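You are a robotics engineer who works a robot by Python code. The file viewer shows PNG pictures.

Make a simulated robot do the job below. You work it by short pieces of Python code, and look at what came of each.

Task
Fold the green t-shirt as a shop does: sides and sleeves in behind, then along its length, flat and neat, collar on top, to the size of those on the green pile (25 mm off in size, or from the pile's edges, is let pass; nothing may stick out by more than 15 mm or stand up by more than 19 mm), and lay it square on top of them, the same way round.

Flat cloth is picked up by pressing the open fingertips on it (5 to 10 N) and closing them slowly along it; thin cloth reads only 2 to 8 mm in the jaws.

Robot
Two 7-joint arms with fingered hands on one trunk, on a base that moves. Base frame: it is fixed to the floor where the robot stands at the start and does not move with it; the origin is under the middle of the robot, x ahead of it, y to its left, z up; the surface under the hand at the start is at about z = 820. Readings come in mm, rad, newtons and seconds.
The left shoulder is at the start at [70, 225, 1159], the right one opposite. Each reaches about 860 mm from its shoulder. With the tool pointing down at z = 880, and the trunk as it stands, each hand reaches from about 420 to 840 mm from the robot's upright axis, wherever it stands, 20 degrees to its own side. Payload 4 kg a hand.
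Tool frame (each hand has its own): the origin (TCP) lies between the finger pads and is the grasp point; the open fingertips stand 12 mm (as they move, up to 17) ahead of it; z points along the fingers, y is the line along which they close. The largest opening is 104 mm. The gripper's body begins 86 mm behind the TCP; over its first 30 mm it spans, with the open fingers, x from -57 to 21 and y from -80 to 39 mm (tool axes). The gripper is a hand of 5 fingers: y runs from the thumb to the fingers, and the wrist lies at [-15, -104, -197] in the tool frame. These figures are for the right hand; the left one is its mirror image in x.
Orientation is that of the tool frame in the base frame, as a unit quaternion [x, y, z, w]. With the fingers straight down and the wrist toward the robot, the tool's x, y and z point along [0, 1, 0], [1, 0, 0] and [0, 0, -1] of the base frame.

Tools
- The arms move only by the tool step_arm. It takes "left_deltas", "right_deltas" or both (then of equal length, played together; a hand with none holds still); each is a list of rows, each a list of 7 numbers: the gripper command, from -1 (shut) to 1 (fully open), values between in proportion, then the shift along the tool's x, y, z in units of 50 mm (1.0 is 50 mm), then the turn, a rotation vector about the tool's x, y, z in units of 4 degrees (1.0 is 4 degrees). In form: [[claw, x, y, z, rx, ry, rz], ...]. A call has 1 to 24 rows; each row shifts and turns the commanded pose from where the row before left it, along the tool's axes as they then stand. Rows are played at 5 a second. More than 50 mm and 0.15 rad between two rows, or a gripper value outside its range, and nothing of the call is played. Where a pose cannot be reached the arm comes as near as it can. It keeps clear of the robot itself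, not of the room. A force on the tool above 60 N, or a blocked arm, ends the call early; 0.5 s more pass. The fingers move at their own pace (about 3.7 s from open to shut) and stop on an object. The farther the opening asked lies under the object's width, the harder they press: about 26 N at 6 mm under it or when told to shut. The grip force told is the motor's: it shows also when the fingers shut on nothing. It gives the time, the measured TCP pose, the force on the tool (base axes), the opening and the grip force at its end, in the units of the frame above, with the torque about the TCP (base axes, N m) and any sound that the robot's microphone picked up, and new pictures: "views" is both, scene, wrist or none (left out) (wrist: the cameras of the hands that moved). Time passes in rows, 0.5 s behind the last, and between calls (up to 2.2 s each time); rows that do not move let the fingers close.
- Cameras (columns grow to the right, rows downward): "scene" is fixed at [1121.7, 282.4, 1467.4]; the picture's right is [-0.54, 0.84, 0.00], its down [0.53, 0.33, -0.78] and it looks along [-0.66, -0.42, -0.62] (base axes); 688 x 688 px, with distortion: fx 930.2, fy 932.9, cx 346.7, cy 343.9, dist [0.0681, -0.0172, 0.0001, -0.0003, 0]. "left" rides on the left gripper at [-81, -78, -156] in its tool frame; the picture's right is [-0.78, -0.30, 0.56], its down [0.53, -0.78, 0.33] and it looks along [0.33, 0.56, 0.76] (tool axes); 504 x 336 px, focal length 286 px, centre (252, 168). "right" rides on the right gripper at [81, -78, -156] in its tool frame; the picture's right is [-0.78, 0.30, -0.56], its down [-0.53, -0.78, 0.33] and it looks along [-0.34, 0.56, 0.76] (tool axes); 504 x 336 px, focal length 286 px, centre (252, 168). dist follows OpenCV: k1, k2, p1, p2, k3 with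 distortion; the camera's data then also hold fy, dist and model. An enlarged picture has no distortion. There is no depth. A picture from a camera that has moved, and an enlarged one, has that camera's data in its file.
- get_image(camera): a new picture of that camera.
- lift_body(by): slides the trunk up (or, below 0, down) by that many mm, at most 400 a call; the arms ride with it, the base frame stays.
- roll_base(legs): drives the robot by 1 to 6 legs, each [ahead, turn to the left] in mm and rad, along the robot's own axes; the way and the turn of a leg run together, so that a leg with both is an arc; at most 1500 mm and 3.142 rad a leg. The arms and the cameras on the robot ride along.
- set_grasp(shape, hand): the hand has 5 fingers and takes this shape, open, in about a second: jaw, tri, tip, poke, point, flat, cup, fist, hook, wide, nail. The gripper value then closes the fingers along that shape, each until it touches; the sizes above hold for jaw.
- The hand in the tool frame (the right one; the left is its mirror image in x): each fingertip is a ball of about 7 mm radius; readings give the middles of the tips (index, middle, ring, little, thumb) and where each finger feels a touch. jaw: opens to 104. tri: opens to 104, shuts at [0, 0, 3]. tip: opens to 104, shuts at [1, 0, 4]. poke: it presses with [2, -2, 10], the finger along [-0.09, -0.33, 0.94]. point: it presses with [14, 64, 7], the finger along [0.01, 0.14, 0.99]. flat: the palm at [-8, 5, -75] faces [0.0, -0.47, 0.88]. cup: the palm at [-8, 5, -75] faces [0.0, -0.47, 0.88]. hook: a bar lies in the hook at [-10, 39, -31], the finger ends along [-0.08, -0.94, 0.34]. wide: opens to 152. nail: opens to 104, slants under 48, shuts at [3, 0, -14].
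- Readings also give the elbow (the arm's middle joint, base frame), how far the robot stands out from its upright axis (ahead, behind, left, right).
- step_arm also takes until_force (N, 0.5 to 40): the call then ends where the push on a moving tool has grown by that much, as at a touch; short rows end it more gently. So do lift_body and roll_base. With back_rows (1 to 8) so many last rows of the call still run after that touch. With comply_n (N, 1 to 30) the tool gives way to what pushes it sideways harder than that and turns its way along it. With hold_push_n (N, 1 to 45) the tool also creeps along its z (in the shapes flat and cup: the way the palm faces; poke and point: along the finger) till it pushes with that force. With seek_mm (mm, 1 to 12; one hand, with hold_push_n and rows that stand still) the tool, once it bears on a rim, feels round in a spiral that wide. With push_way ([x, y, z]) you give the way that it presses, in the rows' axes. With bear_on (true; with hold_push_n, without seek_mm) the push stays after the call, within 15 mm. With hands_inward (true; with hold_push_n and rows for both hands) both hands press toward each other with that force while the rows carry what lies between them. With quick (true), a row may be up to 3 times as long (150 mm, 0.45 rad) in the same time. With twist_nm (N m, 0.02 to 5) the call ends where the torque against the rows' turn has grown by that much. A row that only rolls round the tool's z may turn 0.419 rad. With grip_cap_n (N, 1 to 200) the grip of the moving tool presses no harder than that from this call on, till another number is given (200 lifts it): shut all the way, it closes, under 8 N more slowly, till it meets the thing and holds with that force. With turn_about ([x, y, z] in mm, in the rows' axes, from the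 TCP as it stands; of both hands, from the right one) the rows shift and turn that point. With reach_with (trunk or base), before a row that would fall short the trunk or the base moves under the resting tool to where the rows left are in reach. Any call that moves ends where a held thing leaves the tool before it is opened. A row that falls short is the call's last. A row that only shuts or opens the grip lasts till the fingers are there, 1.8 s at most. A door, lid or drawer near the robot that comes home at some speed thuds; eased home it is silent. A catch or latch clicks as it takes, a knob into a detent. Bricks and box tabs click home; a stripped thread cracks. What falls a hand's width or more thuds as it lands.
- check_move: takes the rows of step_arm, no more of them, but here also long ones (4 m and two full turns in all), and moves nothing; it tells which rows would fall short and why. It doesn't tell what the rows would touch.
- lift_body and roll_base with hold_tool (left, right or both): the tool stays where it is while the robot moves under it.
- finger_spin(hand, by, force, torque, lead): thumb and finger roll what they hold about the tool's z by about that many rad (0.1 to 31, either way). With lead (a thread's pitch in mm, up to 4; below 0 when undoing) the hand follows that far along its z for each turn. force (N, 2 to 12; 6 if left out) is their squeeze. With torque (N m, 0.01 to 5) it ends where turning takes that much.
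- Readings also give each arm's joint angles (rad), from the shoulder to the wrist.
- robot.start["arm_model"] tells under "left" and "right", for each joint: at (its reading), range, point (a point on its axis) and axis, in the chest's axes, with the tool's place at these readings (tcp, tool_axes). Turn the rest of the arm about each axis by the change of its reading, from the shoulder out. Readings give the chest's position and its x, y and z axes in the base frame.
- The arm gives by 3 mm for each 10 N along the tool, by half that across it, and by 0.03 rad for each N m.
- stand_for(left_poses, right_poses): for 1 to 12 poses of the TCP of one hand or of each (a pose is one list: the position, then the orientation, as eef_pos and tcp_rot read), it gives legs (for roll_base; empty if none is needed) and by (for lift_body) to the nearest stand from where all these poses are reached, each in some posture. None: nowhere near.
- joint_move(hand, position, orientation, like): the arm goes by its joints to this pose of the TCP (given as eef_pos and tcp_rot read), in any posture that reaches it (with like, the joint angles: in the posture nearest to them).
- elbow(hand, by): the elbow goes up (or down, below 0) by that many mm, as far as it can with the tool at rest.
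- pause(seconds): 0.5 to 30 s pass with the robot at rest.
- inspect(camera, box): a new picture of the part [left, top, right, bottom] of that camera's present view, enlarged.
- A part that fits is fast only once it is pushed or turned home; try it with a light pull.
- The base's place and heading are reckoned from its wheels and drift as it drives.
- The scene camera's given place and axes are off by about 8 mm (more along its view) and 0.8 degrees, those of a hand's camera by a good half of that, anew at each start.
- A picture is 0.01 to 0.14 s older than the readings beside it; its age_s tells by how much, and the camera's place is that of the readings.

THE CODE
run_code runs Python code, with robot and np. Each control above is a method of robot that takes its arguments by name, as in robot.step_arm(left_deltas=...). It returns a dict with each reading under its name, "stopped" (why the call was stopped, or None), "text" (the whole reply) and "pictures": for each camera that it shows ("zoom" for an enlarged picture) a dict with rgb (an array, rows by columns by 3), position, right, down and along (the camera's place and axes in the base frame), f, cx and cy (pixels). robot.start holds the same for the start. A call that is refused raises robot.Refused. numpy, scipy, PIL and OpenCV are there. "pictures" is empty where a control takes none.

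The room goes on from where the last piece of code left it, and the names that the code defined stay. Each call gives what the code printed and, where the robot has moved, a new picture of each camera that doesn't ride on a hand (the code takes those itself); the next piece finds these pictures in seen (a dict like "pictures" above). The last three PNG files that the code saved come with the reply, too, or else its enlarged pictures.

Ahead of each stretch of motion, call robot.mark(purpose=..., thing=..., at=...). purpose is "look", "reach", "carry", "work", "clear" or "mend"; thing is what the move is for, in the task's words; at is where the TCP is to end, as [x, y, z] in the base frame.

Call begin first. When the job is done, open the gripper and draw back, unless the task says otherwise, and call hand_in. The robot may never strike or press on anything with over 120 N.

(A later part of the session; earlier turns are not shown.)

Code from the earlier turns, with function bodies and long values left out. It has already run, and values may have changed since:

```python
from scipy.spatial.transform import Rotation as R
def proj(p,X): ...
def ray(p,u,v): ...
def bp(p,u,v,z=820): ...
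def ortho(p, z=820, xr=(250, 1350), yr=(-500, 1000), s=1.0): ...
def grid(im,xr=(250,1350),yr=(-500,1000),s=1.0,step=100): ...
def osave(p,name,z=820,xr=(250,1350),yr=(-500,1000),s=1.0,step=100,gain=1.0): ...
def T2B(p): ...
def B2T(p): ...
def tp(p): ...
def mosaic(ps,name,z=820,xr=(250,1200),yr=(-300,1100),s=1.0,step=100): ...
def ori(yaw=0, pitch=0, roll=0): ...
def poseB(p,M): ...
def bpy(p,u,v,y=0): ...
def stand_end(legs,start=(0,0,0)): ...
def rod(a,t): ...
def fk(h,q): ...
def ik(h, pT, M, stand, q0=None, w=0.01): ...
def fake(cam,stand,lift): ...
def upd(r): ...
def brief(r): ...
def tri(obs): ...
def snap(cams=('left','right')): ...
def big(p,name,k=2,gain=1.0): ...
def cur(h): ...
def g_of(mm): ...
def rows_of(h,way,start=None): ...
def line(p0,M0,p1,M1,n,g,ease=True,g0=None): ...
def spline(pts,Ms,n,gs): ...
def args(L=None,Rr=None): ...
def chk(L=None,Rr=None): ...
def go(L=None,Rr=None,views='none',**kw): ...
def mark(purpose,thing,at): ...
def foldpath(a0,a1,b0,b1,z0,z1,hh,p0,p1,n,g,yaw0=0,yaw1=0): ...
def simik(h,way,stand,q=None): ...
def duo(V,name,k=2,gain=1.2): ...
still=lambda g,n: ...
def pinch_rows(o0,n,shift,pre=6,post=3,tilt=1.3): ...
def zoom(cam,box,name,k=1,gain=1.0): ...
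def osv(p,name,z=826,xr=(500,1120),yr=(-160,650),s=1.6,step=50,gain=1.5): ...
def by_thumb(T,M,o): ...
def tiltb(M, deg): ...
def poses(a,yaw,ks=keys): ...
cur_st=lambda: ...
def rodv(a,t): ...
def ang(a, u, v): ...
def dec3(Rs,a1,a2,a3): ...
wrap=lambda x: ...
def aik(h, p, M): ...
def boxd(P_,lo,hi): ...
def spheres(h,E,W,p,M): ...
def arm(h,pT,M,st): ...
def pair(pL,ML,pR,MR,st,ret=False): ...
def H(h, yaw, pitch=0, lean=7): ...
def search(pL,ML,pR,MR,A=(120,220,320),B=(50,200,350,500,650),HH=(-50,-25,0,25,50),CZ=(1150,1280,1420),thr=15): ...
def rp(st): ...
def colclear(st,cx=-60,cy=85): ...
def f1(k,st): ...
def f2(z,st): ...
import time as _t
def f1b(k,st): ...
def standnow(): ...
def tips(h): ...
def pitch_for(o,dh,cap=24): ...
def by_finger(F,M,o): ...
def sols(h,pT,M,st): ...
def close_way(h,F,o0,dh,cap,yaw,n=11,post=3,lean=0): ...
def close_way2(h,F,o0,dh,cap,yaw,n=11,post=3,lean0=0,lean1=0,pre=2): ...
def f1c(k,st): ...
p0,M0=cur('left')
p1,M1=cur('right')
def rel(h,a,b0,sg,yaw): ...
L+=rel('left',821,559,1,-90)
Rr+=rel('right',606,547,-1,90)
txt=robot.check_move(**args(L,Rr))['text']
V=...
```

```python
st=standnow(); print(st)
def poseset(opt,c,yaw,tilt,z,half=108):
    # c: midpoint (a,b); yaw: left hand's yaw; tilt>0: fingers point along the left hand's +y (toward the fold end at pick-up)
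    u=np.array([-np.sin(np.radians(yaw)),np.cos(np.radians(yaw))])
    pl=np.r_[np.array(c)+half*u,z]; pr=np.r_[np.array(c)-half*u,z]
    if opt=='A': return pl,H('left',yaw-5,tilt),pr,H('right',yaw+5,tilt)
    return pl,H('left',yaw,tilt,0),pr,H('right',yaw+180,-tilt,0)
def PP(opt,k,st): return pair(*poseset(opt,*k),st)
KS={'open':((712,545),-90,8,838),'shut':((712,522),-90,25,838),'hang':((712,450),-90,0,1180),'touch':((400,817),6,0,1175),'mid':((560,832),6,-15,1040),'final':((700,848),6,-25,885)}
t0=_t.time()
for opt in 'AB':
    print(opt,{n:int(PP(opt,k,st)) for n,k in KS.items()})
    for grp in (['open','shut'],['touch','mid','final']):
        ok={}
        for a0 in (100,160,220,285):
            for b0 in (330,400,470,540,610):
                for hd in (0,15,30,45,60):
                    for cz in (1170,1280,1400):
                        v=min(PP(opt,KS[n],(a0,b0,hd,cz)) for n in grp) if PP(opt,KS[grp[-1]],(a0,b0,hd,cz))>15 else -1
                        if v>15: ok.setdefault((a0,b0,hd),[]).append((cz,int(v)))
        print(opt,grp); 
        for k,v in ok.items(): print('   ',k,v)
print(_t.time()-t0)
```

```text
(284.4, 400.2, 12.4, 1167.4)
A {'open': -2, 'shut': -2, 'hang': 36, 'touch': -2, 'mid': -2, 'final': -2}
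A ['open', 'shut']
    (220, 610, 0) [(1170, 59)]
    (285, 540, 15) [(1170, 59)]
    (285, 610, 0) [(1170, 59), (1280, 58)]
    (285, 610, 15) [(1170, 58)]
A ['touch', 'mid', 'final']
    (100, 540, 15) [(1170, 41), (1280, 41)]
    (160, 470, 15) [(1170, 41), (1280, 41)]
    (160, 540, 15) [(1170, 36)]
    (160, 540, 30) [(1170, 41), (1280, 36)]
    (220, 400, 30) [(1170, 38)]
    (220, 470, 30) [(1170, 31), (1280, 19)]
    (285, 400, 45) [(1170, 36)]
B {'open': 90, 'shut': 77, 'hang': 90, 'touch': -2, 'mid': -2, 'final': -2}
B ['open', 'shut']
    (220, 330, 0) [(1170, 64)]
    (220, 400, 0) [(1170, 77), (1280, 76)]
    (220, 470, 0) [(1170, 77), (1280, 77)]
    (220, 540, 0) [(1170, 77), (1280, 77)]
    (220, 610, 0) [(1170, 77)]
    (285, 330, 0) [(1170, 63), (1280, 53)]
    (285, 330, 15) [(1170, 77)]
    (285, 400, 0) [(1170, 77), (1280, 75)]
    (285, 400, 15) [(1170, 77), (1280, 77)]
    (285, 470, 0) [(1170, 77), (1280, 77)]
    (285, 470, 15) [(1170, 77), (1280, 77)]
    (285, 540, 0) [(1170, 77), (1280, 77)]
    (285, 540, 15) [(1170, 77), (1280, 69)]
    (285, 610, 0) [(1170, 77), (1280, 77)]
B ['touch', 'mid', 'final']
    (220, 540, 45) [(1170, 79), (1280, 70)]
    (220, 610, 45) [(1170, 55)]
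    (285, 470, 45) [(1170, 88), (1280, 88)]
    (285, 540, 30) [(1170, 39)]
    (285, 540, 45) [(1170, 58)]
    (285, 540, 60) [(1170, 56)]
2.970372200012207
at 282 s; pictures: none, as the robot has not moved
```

```python
KB={'touch':((400,817),6,0,1175),'mid1':((500,826),6,-8,1090),'mid2':((610,838),6,-16,985),'f15':((700,848),6,-15,885),'f25':((700,848),6,-25,885),'f35':((700,848),6,-35,885),'off':((750,853),6,-10,890)}
print(list(KB))
for a0,b0 in [(284,400),(300,420),(285,450),(270,480),(290,490),(250,520),(280,530)]:
    for hd in (35,42,49,56):
        print((a0,b0,hd),'col',int(336-(a0-80*np.cos(np.radians(hd))+89*np.sin(np.radians(hd)))),' | '.join(' '.join(f'{int(PP("B",k,(a0,b0,hd,cz))):3d}' for k in KB.values()) for cz in (1170,1250,1330)))
```

```text
['touch', 'mid1', 'mid2', 'f15', 'f25', 'f35', 'off']
(284, 400, 35) col 66  68  90  90  -2  -2  -2  -2 |  75  90  89  -2  -2  -2  -2 |  79  90  78  -2  -2  -1  -2
(284, 400, 42) col 51  83  90  90  90  -2  -1  -2 |  90  90  90  -2  -2  -1  -2 |  90  90  90  -2  -1  -1  -1
(284, 400, 49) col 37  90  90  90  90  -1  -1  86 |  90  90  90  90  -1  -1  -1 |  90  90  90  -1  -1  -1  -1
(284, 400, 56) col 22  90  90  90  79  -1  -1  -1 |  90  90  90  -1  -1  -1  -1 |  90  90  90  -1  -1  -1  -1
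(300, 420, 35) col 50  70  90  90  80  -2  -2  -2 |  77  90  90  -2  -2  -2  -2 |  81  90  89  -2  -2  -2  -2
(300, 420, 42) col 35  84  90  90  90  88  -2  86 |  90  90  90  90  -2  -2  -2 |  90  90  90  -2  -2  -1  -2
(300, 420, 49) col 21  90  90  90  90  88  -1  86 |  90  90  90  90  88  -1  86 |  90  90  90  90  -1  -1  -1
(300, 420, 56) col 6  90  90  90  90  -1  -1  -1 |  90  90  90  85  -1  -1  -1 |  90  90  90  -1  -1  -1  -1
(285, 450, 35) col 65  80  90  90  90  -2  -2  -2 |  87  90  90  -2  -2  -2  -2 |  90  90  90  -2  -2  -2  -2
(285, 450, 42) col 50  90  90  90  90  88  -2  86 |  90  90  90  90  -2  -2  86 |  90  90  90  -2  -2  -1  -2
(285, 450, 49) col 36  90  90  90  90  88  -1  86 |  90  90  90  90  88  -1  86 |  90  90  90  90  -1  -1  -1
(285, 450, 56) col 21  90  90  90  90  -1  -1  72 |  90  90  90  82  -1  -1  -1 |  90  90  90  -1  -1  -1  -1
(270, 480, 35) col 80  89  90  70  90  88  -2  86 |  90  90  90  90  -2  -2  -2 |  -1  90  90  -2  -2  -2  -2
(270, 480, 42) col 65  90  90  90  90  88  -2  86 |  90  90  90  90  88  -2  86 |  90  90  90  90  -2  -1  -2
(270, 480, 49) col 51  90  90  90  90  88  -1  86 |  90  90  90  90  85  -1  86 |  90  90  90  88  -1  -1  -1
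(270, 480, 56) col 36  90  90  90  86  62  -1  69 |  90  90  90  78  -1  -1  -1 |  90  90  90  -1  -1  -1  -1
(290, 490, 35) col 60  72  90  60  77  88  -2  86 |  -1  90  90  90  -2  -2  86 |  -1  90  90  -2  -2  -2  -2
(290, 490, 42) col 45  85  90  81  90  88  87  86 |  85  75  90  90  88  -2  86 |  -1  90  90  90  -2  -2  86
(290, 490, 49) col 31  90  90  90  90  88  83  86 |  90  90  90  90  88  72  86 |  90  90  90  90  81  -1  83
(290, 490, 56) col 16  90  90  90  90  79  -1  82 |  90  90  90  88  69  -1  73 |  90  90  90  74  -1  -1  -1
(250, 520, 35) col 100  87  90  52  73  88  -2  86 |  -1  64  90  83  -2  -2  -2 |  -1  67  85  -2  -2  -2  -2
(250, 520, 42) col 85  90  87  87  90  88  -2  86 |  90  58  84  90  88  -2  86 |  -1  88  85  90  -2  -1  -2
(250, 520, 49) col 71  90  84  90  90  86  -1  86 |  90  89  90  90  77  -1  80 |  90  90  82  82  -1  -1  -1
(250, 520, 56) col 56  90  90  86  80  -1  -1  61 |  90  90  90  72  -1  -1  -1 |  90  90  87  -1  -1  -1  -1
(280, 530, 35) col 70  57  90  30  51  78  87  72 |  -1  79  90  90  82  -2  85 |  -1  63  90  89  -2  -2  -2
(280, 530, 42) col 55  66  66  60  69  84  87  86 |  -1  54  90  81  87  87  86 |  -1  82  89  90  88  -2  86
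(280, 530, 49) col 41  72  90  90  87  88  81  86 |  72  51  84  90  88  72  86 |  -1  88  87  90  79  -1  81
(280, 530, 56) col 26  74  90  87  88  76  -1  79 |  74  83  89  85  68  -1  71 |  74  90  85  72  -1  -1  -1
at 282 s; pictures: none, as the robot has not moved
```

```python
def edge_pose(h,yaw,inner,o,dh,outer):
    # inner: centre of the inner tip (table frame). outer: 'thumb' or 'fingers'
    s=o+15.5; dz=np.interp(s,[16,25,35,55],[2.9,1.6,1.2,0.9])
    if outer=='thumb':
        p=np.degrees(np.arcsin(min(.6,(dh+dz)/s))); M=H(h,yaw,p,0); return by_finger(inner,M,o),M,p
    p=-np.degrees(np.arcsin(min(.6,(dh-dz)/s))); M=H(h,yaw,p,0); return by_thumb(inner,M,o),M,p
IL=np.array([822,524,840.0]); IR=np.array([603,505,840.0]); oL,oR=55,62
pL,ML,a1=edge_pose('left',-90,IL,oL,8,'thumb'); pR,MR,a2=edge_pose('right',95,IR,oR,8,'fingers'); print(pL,a1,pR,a2)
p0,M0=cur('left'); p1,M1=cur('right')
L=spline([p0,pL+[0,6,32],pL],[M0,ML,ML],11,[g_of(23),g_of(oL),g_of(oL)])
Rr=spline([p1,pR+[0,6,32],pR],[M1,MR,MR],11,[g_of(25),g_of(oR),g_of(oR)])
txt=robot.check_move(**args(L,Rr))['text']; print(txt)
if 'every row' in txt:
    mark('reach','folded green t-shirt, at its shoulders',pL)
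    r=go(L,Rr)
    r=upd(robot.step_arm(left_deltas=still(g_of(oL),6),right_deltas=still(g_of(oR),6),hold_push_n=6,views='none')); brief(r)
    print(tips('left'),r.get('left_touch')); print(tips('right'),r.get('right_touch'))
    V=snap(); duo(V,'d.png',1.8,1.5)
    zoom('left',[170,130,350,300],'z1.png',2,1.6); zoom('right',[160,130,340,300],'z2.png',2,1.6)
```

```text
[822.   558.95 838.98] 7.252435389427781 [599.59 543.95 839.31] -5.256403029674838
every row is in reach
left fingertips at the last pose, as now bent (base frame): [[952.0, 228.0, 837.0], [968.0, 222.0, 837.0], [984.0, 217.0, 841.0], [998.0, 211.0, 853.0], [971.0, 263.0, 833.0]]
right fingertips at the last pose, as now bent (base frame): [[748.0, 326.0, 833.0], [765.0, 321.0, 833.0], [781.0, 318.0, 837.0], [797.0, 317.0, 849.0], [744.0, 287.0, 838.0]]
t=284.6 stop=None
 left: [822.7 559.2 838.6] F=[-1.1  2.2  2.4] open=53.8 grip=0.2 q=[1.093, 0.426, -1.185, 1.194, 1.826, -1.244, -1.232]
 right: [599.3 544.  839.2] F=[ 0.6 -1.1  0.4] open=60.4 grip=0.0 q=[1.47, 0.314, -1.892, 2.068, 1.042, -0.806, 0.506]
t=286.4 stop=None
 left: [822.7 558.7 837.2] F=[-1.1  2.4  5.6] open=54.7 grip=0.1 q=[1.089, 0.424, -1.185, 1.19, 1.822, -1.243, -1.236]
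 right: [598.7 544.1 835.5] F=[-0.3  0.6  6.4] open=63.3 grip=0.1 q=[1.461, 0.312, -1.895, 2.063, 1.031, -0.805, 0.506]
[[816.7 524.7 837.7]
 [834.1 524.7 837.5]
 [850.4 523.8 841.6]
 [865.8 523.  854.2]
 [823.5 593.9 829.4]] [None, None, None, None, [-2.5, -40.2, 11.9]]
[[589.2 581.1 827.8]
 [606.1 582.6 828.1]
 [623.8 584.6 830.9]
 [638.5 589.2 843.8]
 [600.9 505.1 836.5]] [None, [-8.0, 37.3, 11.8], None, None, None]
at 287 s; pictures: scene, d.png, z1.png, z2.png
```

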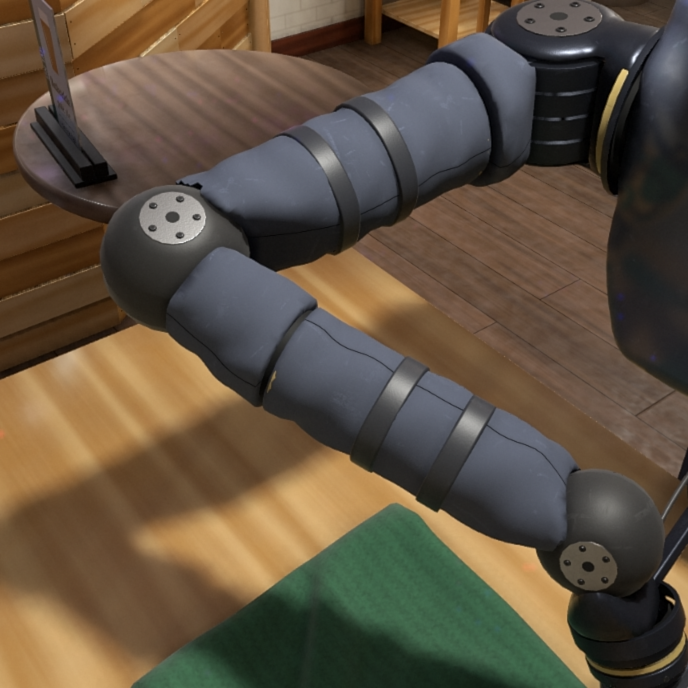

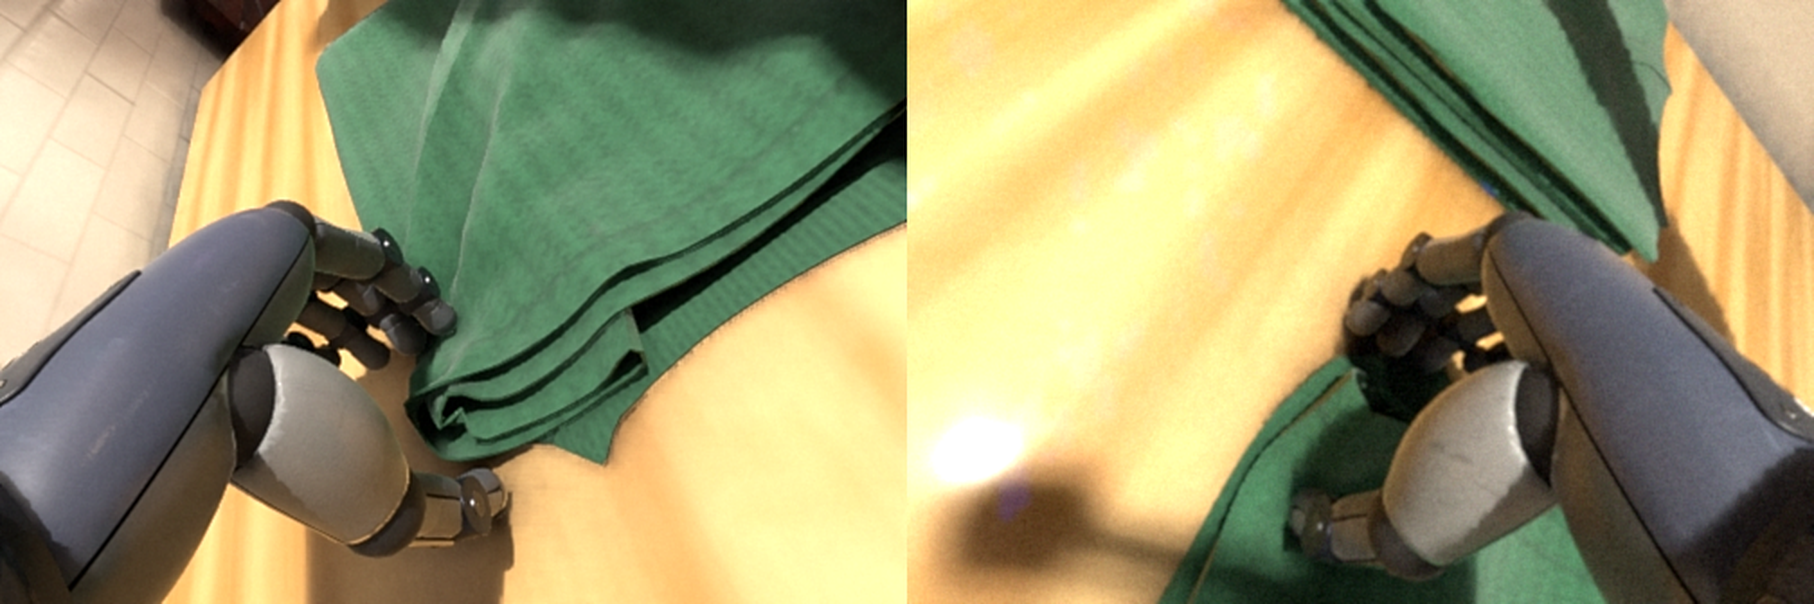

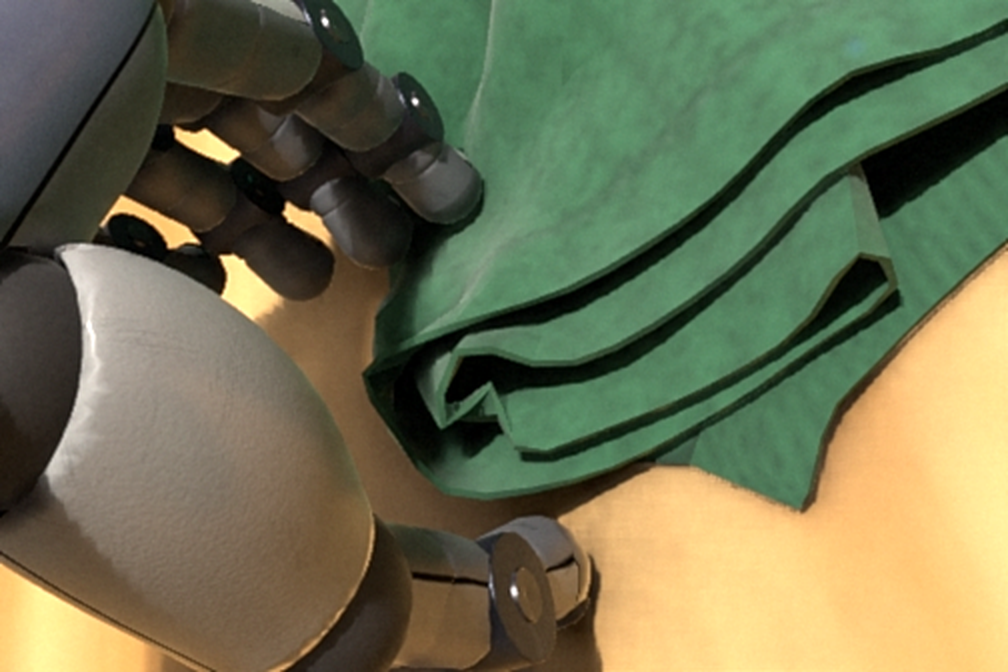

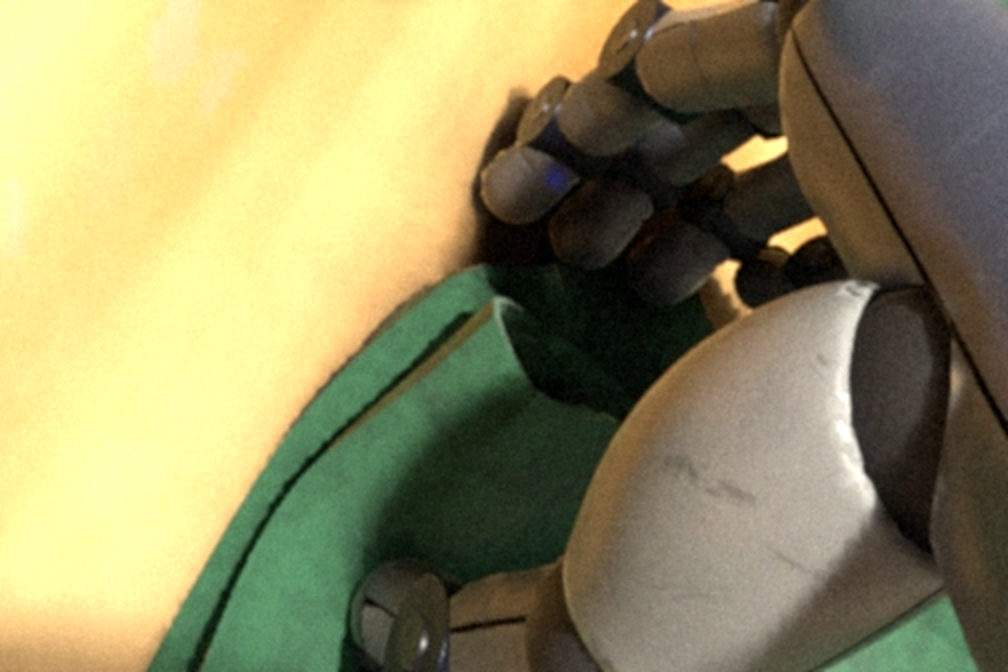

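```python
def close_edge(h,yaw,inner,o0,dh,outer,n=14,post=4,omin=12):
    way=[]
    for i in range(1,n+1):
        o=o0*(1-i/n); p,M,_=edge_pose(h,yaw,inner,max(o,omin),dh,outer); way.append((p,M,g_of(o)))
    return way+[(way[-1][0],way[-1][1],-1.0)]*post
tl=tips('left'); tr=tips('right')
IL=np.array([822.7,524.7,837.6]); IR=tr[4].copy()
L=close_edge('left',-90,IL,oL,8.2,'thumb'); Rr=close_edge('right',95,IR,oR,8.4,'fingers')
print(np.round(L[0][0],1),np.round(L[-1][0],1),np.round(Rr[0][0],1),np.round(Rr[-1][0],1))
txt=robot.check_move(**args(L,Rr))['text']; print(txt)
if 'every row' in txt:
    mark('work','folded green t-shirt, at its shoulders',L[-1][0])
    r=go(L,Rr,hold_push_n=6.5,grip_cap_n=12); print([(k,r[k]) for k in r if 'reach' in k or 'short' in k or 'stopped in' in k])
    print(tips('left'),r.get('left_touch'),r['left_fingertips']); print(tips('right'),r.get('right_touch'),r['right_fingertips'])
    V=snap(); duo(V,'d.png',1.8,1.5)
    zoom('left',[190,130,370,300],'z1.png',2,1.7); zoom('right',[160,130,340,300],'z2.png',2,1.8)
```

```text
[822.7 557.7 836.5] [822.7 538.3 836.1] [597.7 541.8 835.6] [599.7 519.3 835.8]
every row is in reach
left fingertips at the last pose, as now bent (base frame): [[940.0, 196.0, 842.0], [956.0, 190.0, 842.0], [972.0, 184.0, 846.0], [987.0, 181.0, 858.0], [968.0, 256.0, 819.0]]
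right fingertips at the last pose, as now bent (base frame): [[745.0, 318.0, 820.0], [761.0, 314.0, 820.0], [778.0, 310.0, 822.0], [794.0, 312.0, 834.0], [732.0, 245.0, 841.0]]
t=291.5 stop=None
 left: [821.9 538.8 836. ] F=[-0.7  2.6  6.2] open=13.7 grip=11.8 q=[0.986, 0.398, -1.066, 1.112, 1.967, -1.243, -1.391]
 right: [599.9 520.3 834.5] F=[2.5 1.9 6.8] open=12.4 grip=11.7 q=[1.524, 0.271, -1.918, 2.044, 1.192, -0.909, 0.445]
[]
[[816.5 525.3 836.3]
 [832.6 525.9 837.5]
 [850.3 530.6 839.3]
 [865.2 533.6 850.6]
 [822.  546.6 832.1]] None [[-5.4, 12.7, 4.5], [10.7, 12.6, 3.1], [28.4, 8.9, -0.2], [43.3, 10.2, -11.8], [0.1, -8.7, 0.9]]
[[591.9 529.5 828.1]
 [609.4 533.6 828.9]
 [626.7 533.  831.1]
 [640.8 537.9 843.1]
 [600.5 511.5 835.7]] None [[7.1, 11.2, 3.8], [-10.7, 13.4, 2.3], [-27.9, 10.7, 0.6], [-42.3, 11.1, -11.9], [0.3, -8.8, 1.0]]
at 292 s; pictures: scene, d.png, z1.png, z2.png
```

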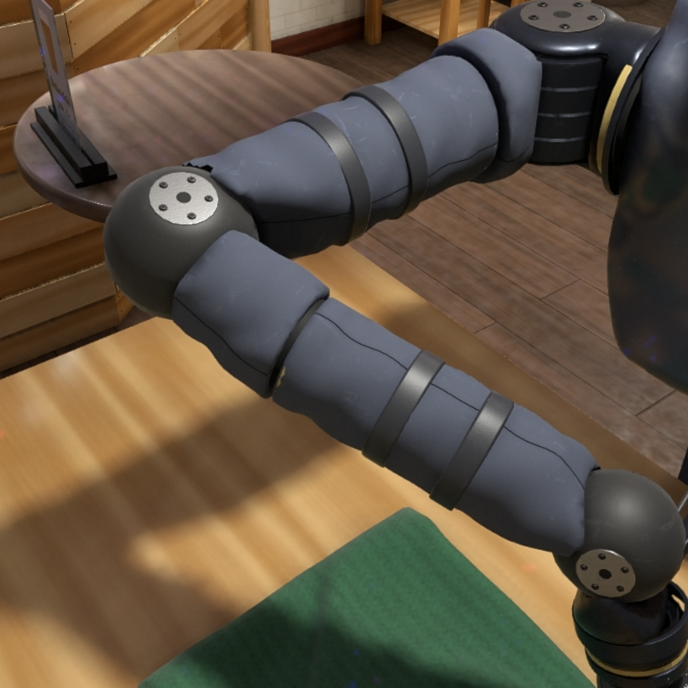

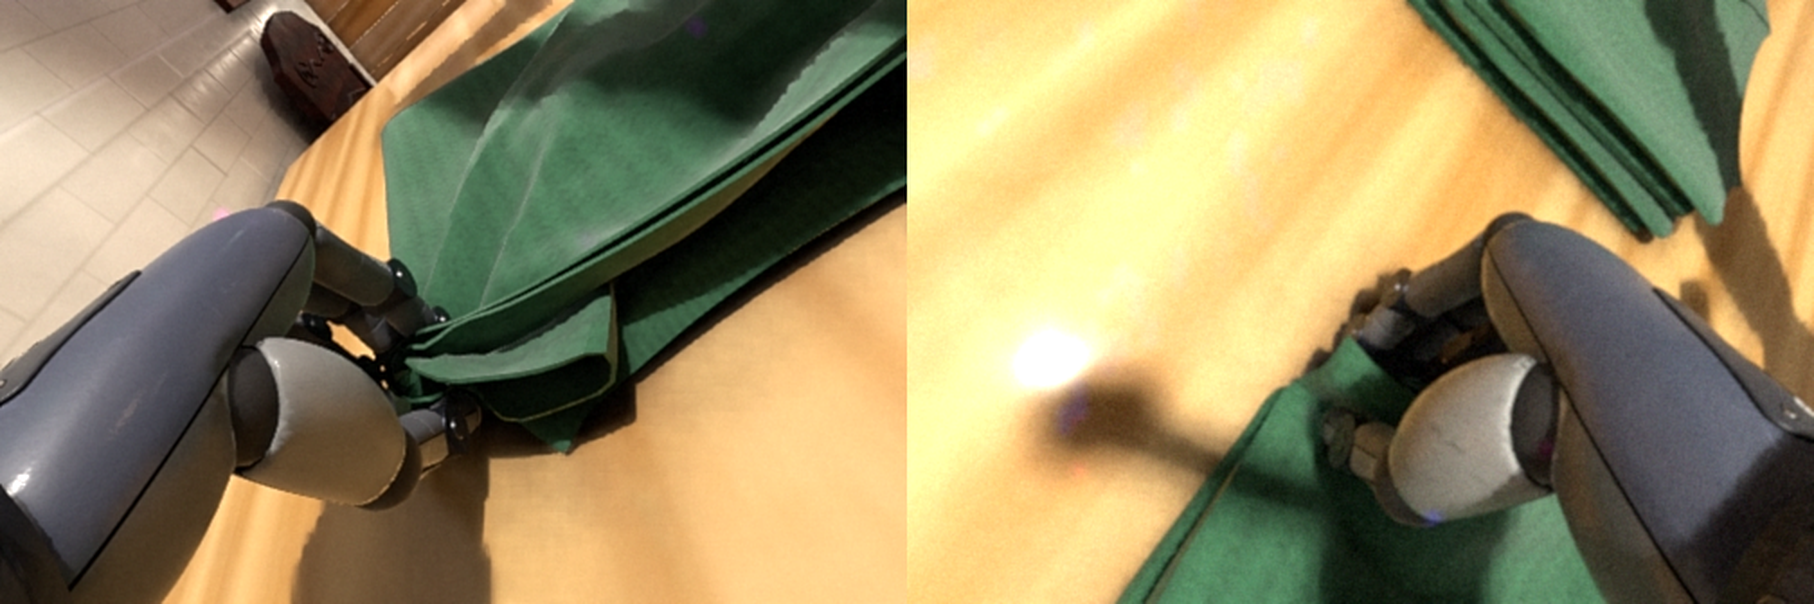

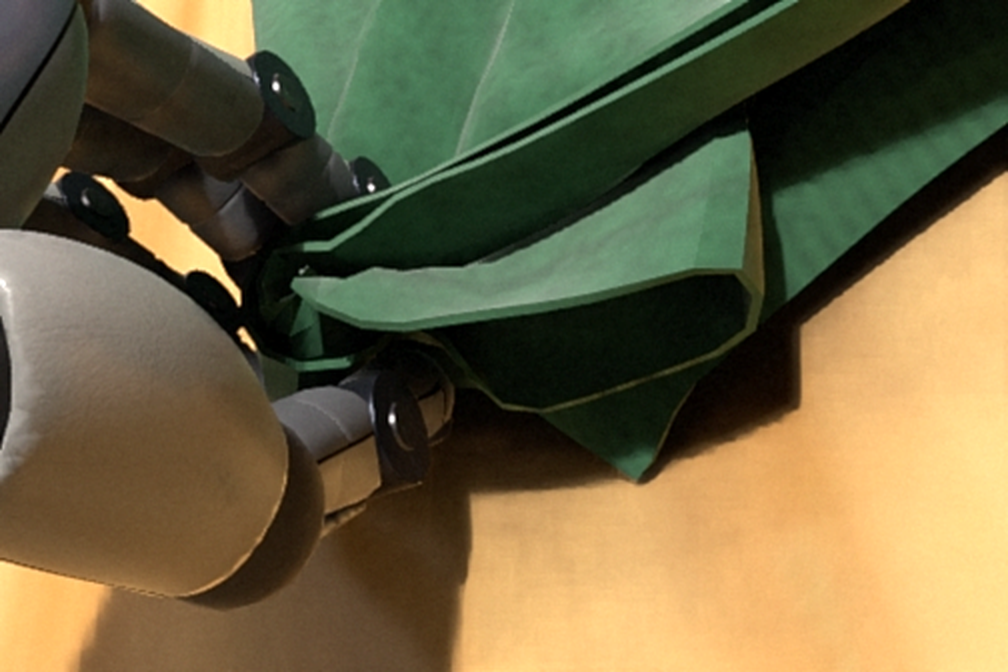

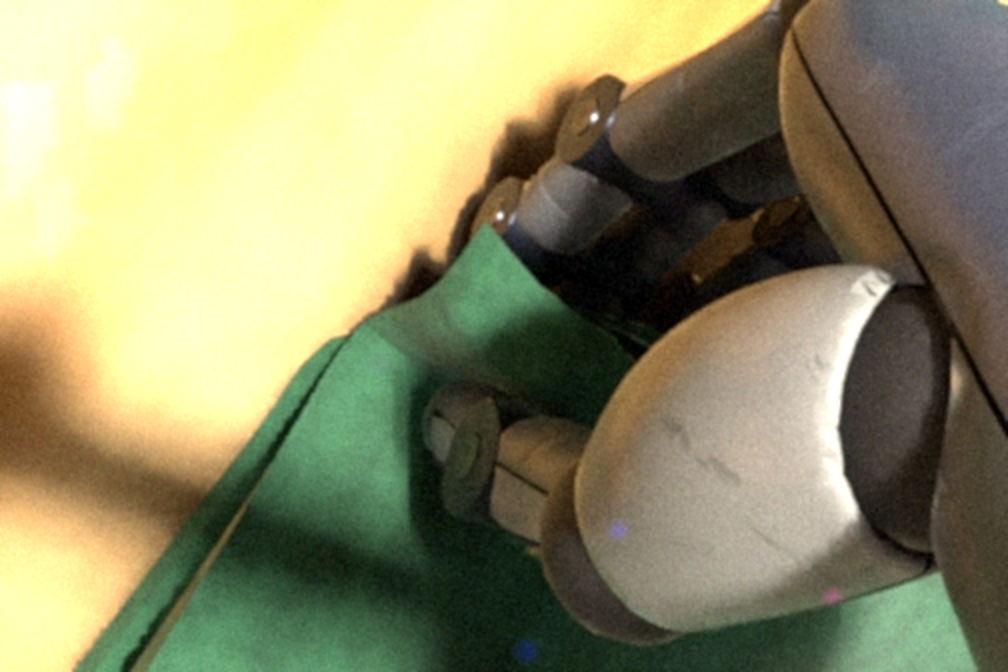

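```python
p0,M0=cur('left'); p1,M1=cur('right')
L=line(p0,M0,[822,520,915],H('left',-90,12,0),8,-1); Rr=line(p1,M1,[600,503,915],H('right',94,-8,0),8,-1)
txt=robot.check_move(**args(L,Rr))['text']; print(txt)
if 'every row' in txt:
    mark('carry','folded green t-shirt',(822,520,915))
    r=go(L,Rr); print(r['left_fingertips'],r['right_fingertips'])
    V=snap(); duo(V,'d.png',1.8,1.5)
    zoom('left',[190,110,450,310],'z1.png',2,1.9); zoom('right',[140,130,360,330],'z2.png',2,1.6)
```

```text
every row is in reach
left fingertips at the last pose, as now bent (base frame): [[941.0, 197.0, 911.0], [956.0, 190.0, 911.0], [974.0, 191.0, 913.0], [988.0, 185.0, 925.0], [952.0, 214.0, 909.0]]
right fingertips at the last pose, as now bent (base frame): [[733.0, 277.0, 907.0], [750.0, 274.0, 907.0], [765.0, 268.0, 909.0], [779.0, 266.0, 922.0], [733.0, 257.0, 912.0]]
t=294.3 stop=None
 left: [822.3 519.2 910.9] F=[-2.9  0.7 -2.2] open=9.9 grip=11.7 q=[1.145, 0.394, -1.108, 1.276, 1.854, -1.283, -1.089]
 right: [600.5 501.2 911.9] F=[2.3 0.7 0.3] open=10.5 grip=11.6 q=[1.634, 0.433, -1.792, 2.222, 1.281, -0.922, 0.459]
[[-5.7, 10.9, 3.6], [11.2, 11.3, 3.2], [28.8, 7.5, -0.6], [43.0, 7.9, -12.8], [-0.9, -7.1, 0.8]] [[7.1, 11.2, 3.8], [-11.7, 12.2, 3.5], [-27.9, 8.1, 0.9], [-41.9, 9.7, -12.5], [-0.2, -7.8, 1.1]]
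at 295 s; pictures: scene, d.png, z1.png, z2.png
```

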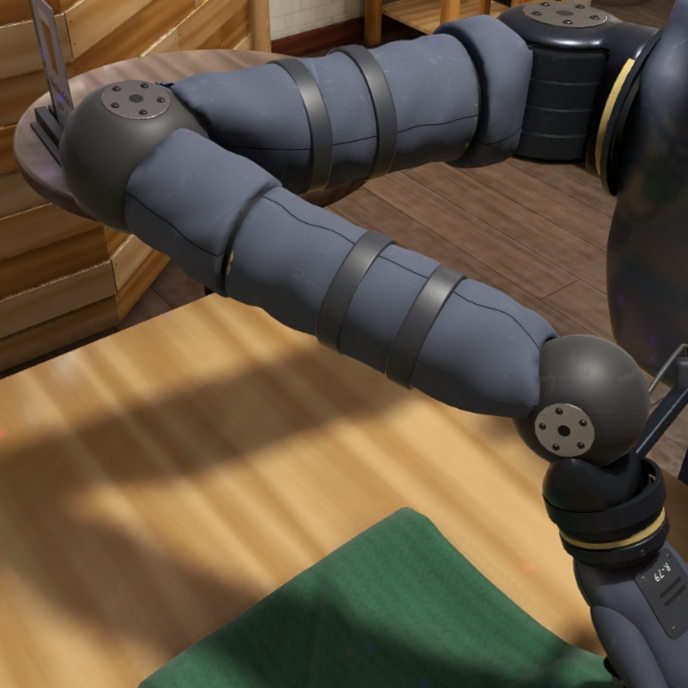

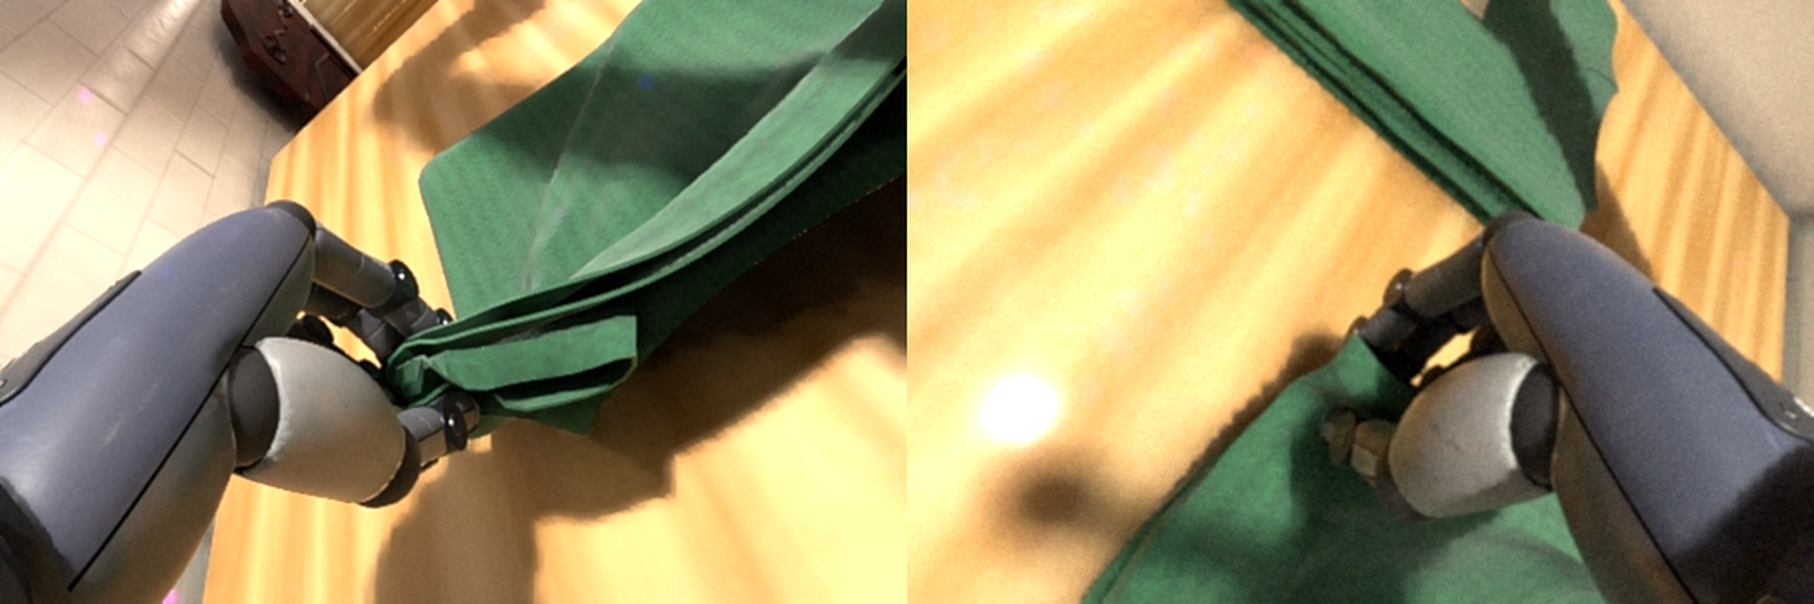

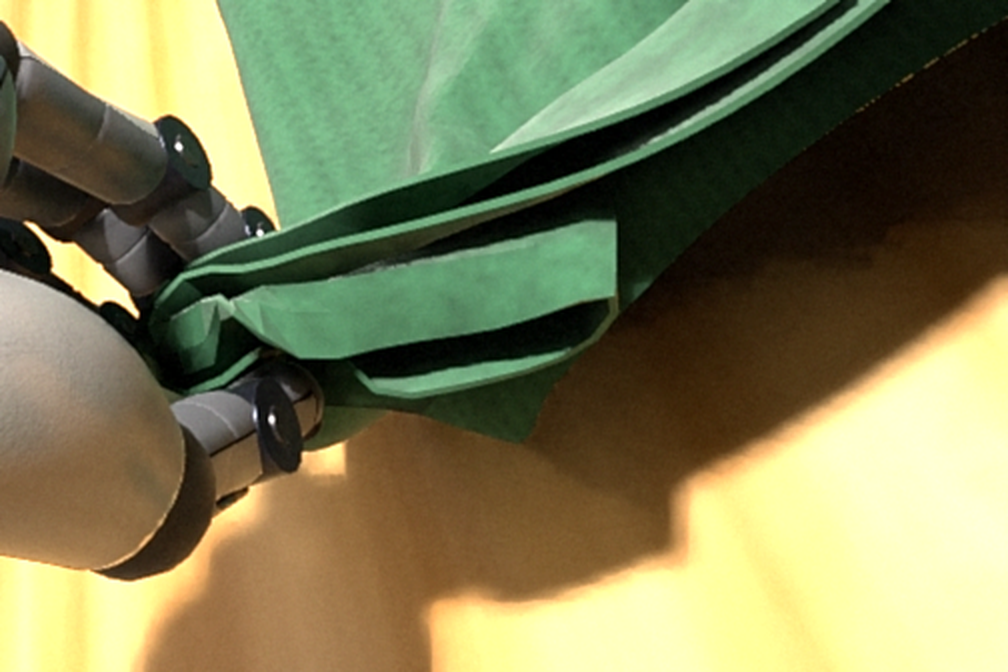

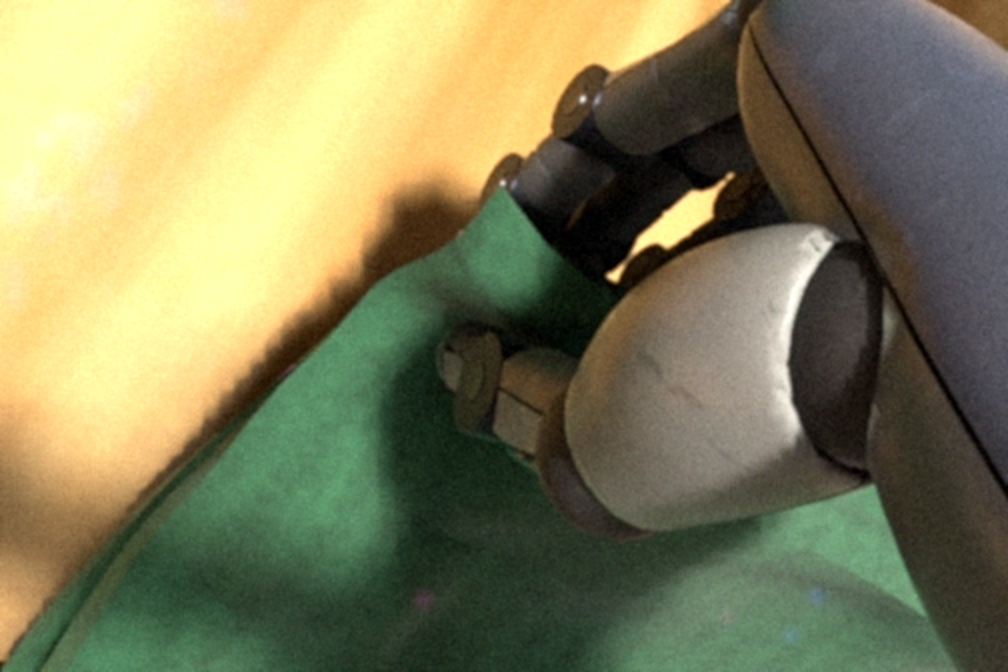

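```python
for zz in (824,850,870,885,900): print(zz,'tip',np.round(B2T(bp(V['left'],590/1.8,432/1.8,zz))),'collar mid',np.round(B2T(bp(V['left'],800/1.8,235/1.8,zz))))
osv(V['left'],'o1.png',821,(600,900),(380,680),3,20,1.9)
osv(V['right'],'o2.png',823,(500,760),(380,680),3,20,1.5)
zoom('scene',[380,480,688,688],'z3.png',2,1.5)
```

```text
824 tip [806. 510. 824.] collar mid [681. 473. 824.]
850 tip [798. 524. 850.] collar mid [688. 491. 850.]
870 tip [793. 534. 870.] collar mid [694. 504. 870.]
885 tip [788. 542. 885.] collar mid [698. 515. 885.]
900 tip [784. 550. 900.] collar mid [702. 525. 900.]
at 295 s; pictures: o1.png, o2.png, z3.png
```

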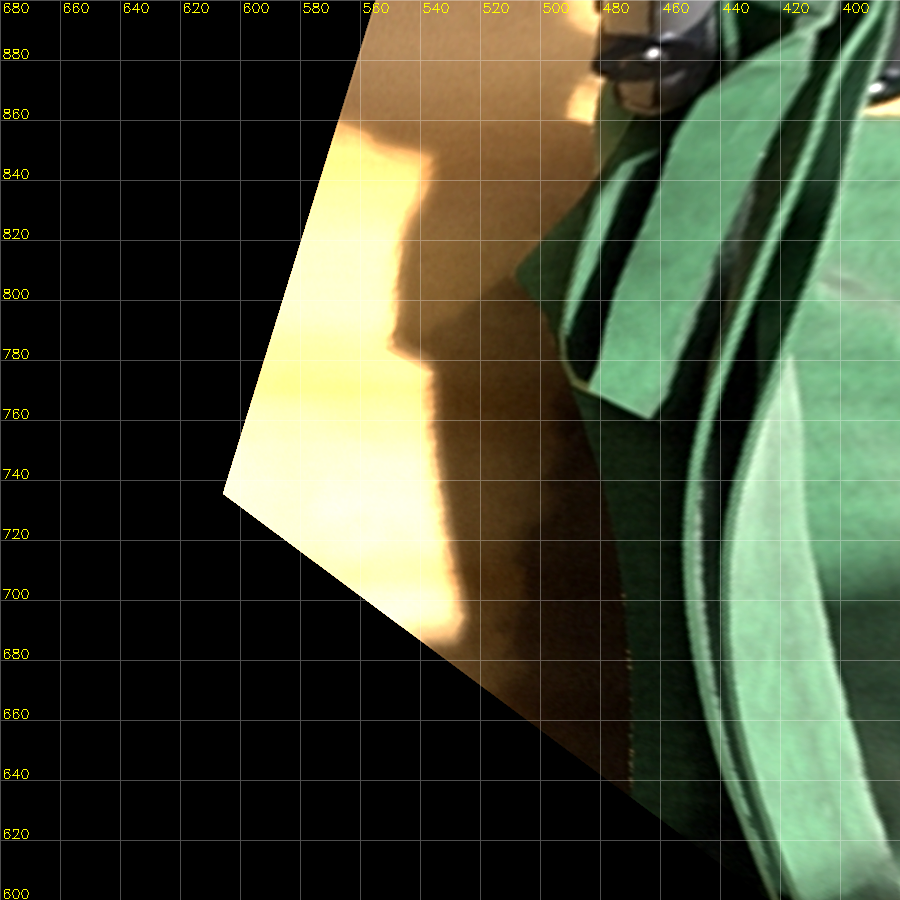

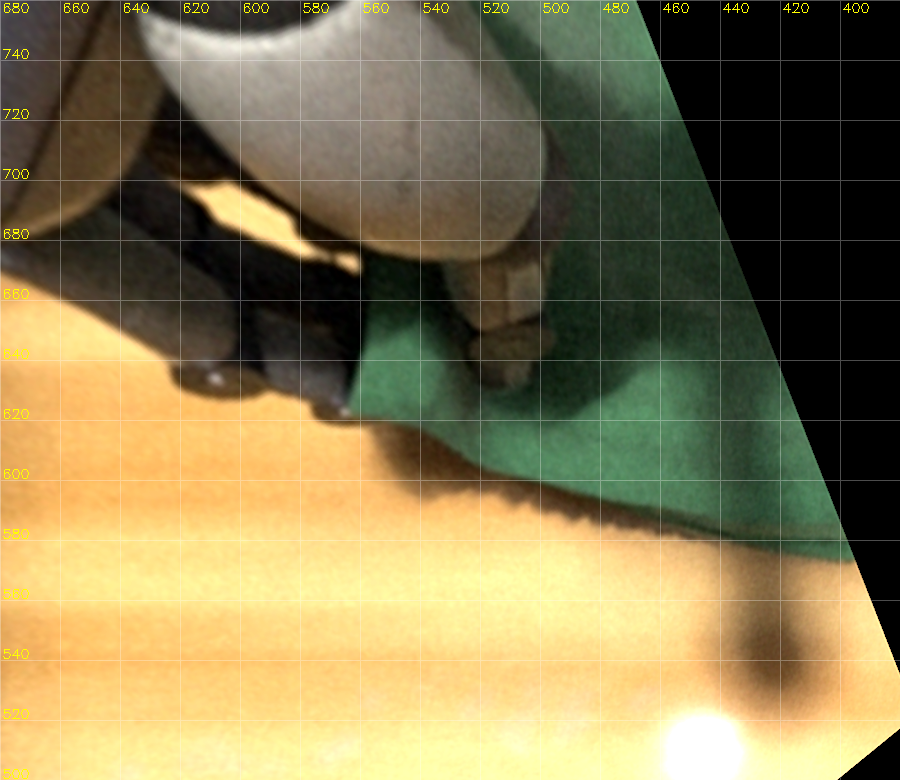

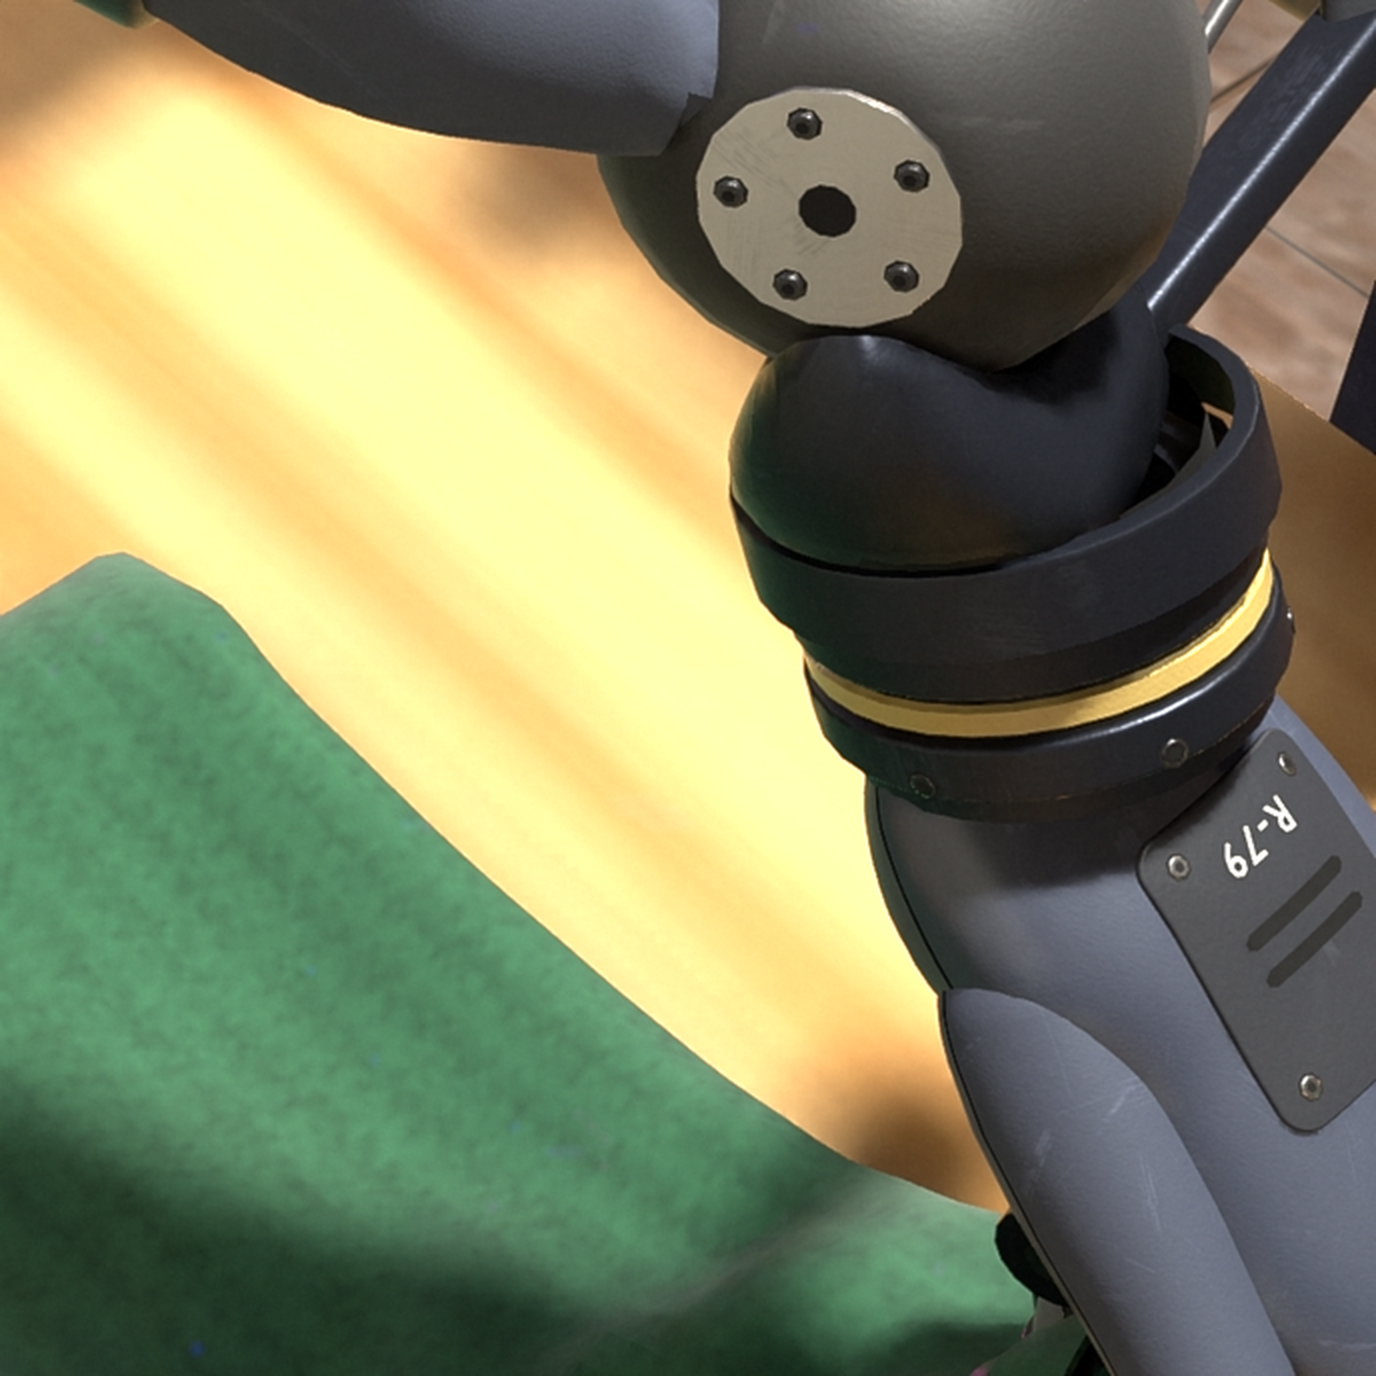

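```python
p0,M0=cur('left'); p1,M1=cur('right')
half=np.linalg.norm((p0-p1)[:2])/2; ang0=np.degrees(np.arctan2(*(p0-p1)[[1,0]]))-90; print(half,ang0,(p0+p1)/2)
def two(c,z,ang,tilt,hf=None,dyl=0,dyr=0,dz=0):
    # ang: the packet's yaw (line right->left hand is at ang+90)
    hf=half if hf is None else hf
    u=np.array([-np.sin(np.radians(ang)),np.cos(np.radians(ang))])
    return np.r_[np.array(c)+hf*u,z+dz],H('left',ang+dyl,tilt,0),np.r_[np.array(c)-hf*u,z-dz],H('right',ang+180+dyr,-tilt,0)
def two_way(keys,n,g=-1):
    p0,M0=cur('left'); p1,M1=cur('right')
    from scipy.interpolate import PchipInterpolator
    keys=np.array(keys,float)  # rows: a,b,z,ang,tilt,half,dyl,dyr
    d=np.linalg.norm(np.diff(keys[:,:3],axis=0),axis=1); an=np.abs(np.diff(keys[:,3]))*5.8; tl=np.abs(np.diff(keys[:,4]))*4
    k=np.r_[0,np.cumsum(np.maximum.reduce([d,an,tl])+1e-3)]; k/=k[-1]; f=PchipInterpolator(k,keys)
    s0=two(keys[0,:2],*keys[0,2:]); eL=p0-s0[0]; eR=p1-s0[2]; rL=R.from_matrix(M0@s0[1].T).as_rotvec(); rR=R.from_matrix(M1@s0[3].T).as_rotvec()
    L=[];Rr=[]
    for i in range(1,n+1):
        t=i/n; s=min(1,0.4*t+0.6*(3*t*t-2*t**3)); q=f(s); a,A,b,B=two(q[:2],*q[2:]); w=max(0,1-2*s)
        L.append((a+w*eL,R.from_rotvec(w*rL).as_matrix()@A,g)); Rr.append((b+w*eR,R.from_rotvec(w*rR).as_matrix()@B,g))
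    return L,Rr
c0=(p0+p1)/2
keys=[(*c0,ang0,10,half,-4,0),(708,485,1010,ang0,4,half,-2,0),(700,470,1110,ang0,0,half,0,0),(690,475,1200,ang0+4,0,half,0,0)]
L,Rr=two_way(keys,20)
txt=robot.check_move(**args(L,Rr))['text']; print(txt)
if 'every row' in txt:
    mark('carry','folded green t-shirt',L[-1][0])
    r=go(L,Rr); print(r['left_fingertips'],r['right_fingertips'],[(k,r[k]) for k in r if 'reach' in k or 'short' in k or 'stopped in' in k])
    V=snap(); duo(V,'d.png',1.8,1.5)
    zoom('left',[190,110,450,310],'z1.png',2,1.9)
```

```text
111.2813551319357 -85.37252792296684 [711.41 510.18 911.4 ]
every row is in reach
left fingertips at the last pose, as now bent (base frame): [[911.0, 180.0, 1197.0], [928.0, 176.0, 1198.0], [945.0, 177.0, 1201.0], [960.0, 173.0, 1213.0], [920.0, 196.0, 1199.0]]
right fingertips at the last pose, as now bent (base frame): [[697.0, 244.0, 1197.0], [714.0, 242.0, 1196.0], [730.0, 234.0, 1199.0], [744.0, 234.0, 1212.0], [699.0, 224.0, 1199.0]]
t=299.0 stop=None
 left: [ 798.8  492.4 1200.6] F=[-3.   0.5 -2.4] open=9.8 grip=11.7 q=[1.74, 0.271, -1.072, 1.253, 1.92, -1.583, -0.518]
 right: [ 578.8  457.7 1199.4] F=[-0.1 -0.7 -0.5] open=10.4 grip=12.3 q=[2.063, 0.642, -1.251, 2.128, 2.157, -1.201, 0.15]
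[[-5.7, 10.9, 3.6], [11.2, 11.3, 3.2], [28.8, 7.5, -0.6], [43.0, 7.9, -12.8], [-0.9, -7.1, 0.8]] [[6.6, 12.0, 3.4], [-11.7, 12.2, 3.5], [-27.9, 8.1, 0.9], [-41.9, 9.7, -12.5], [-0.2, -7.8, 1.1]] []
at 300 s; pictures: scene, d.png, z1.png
```

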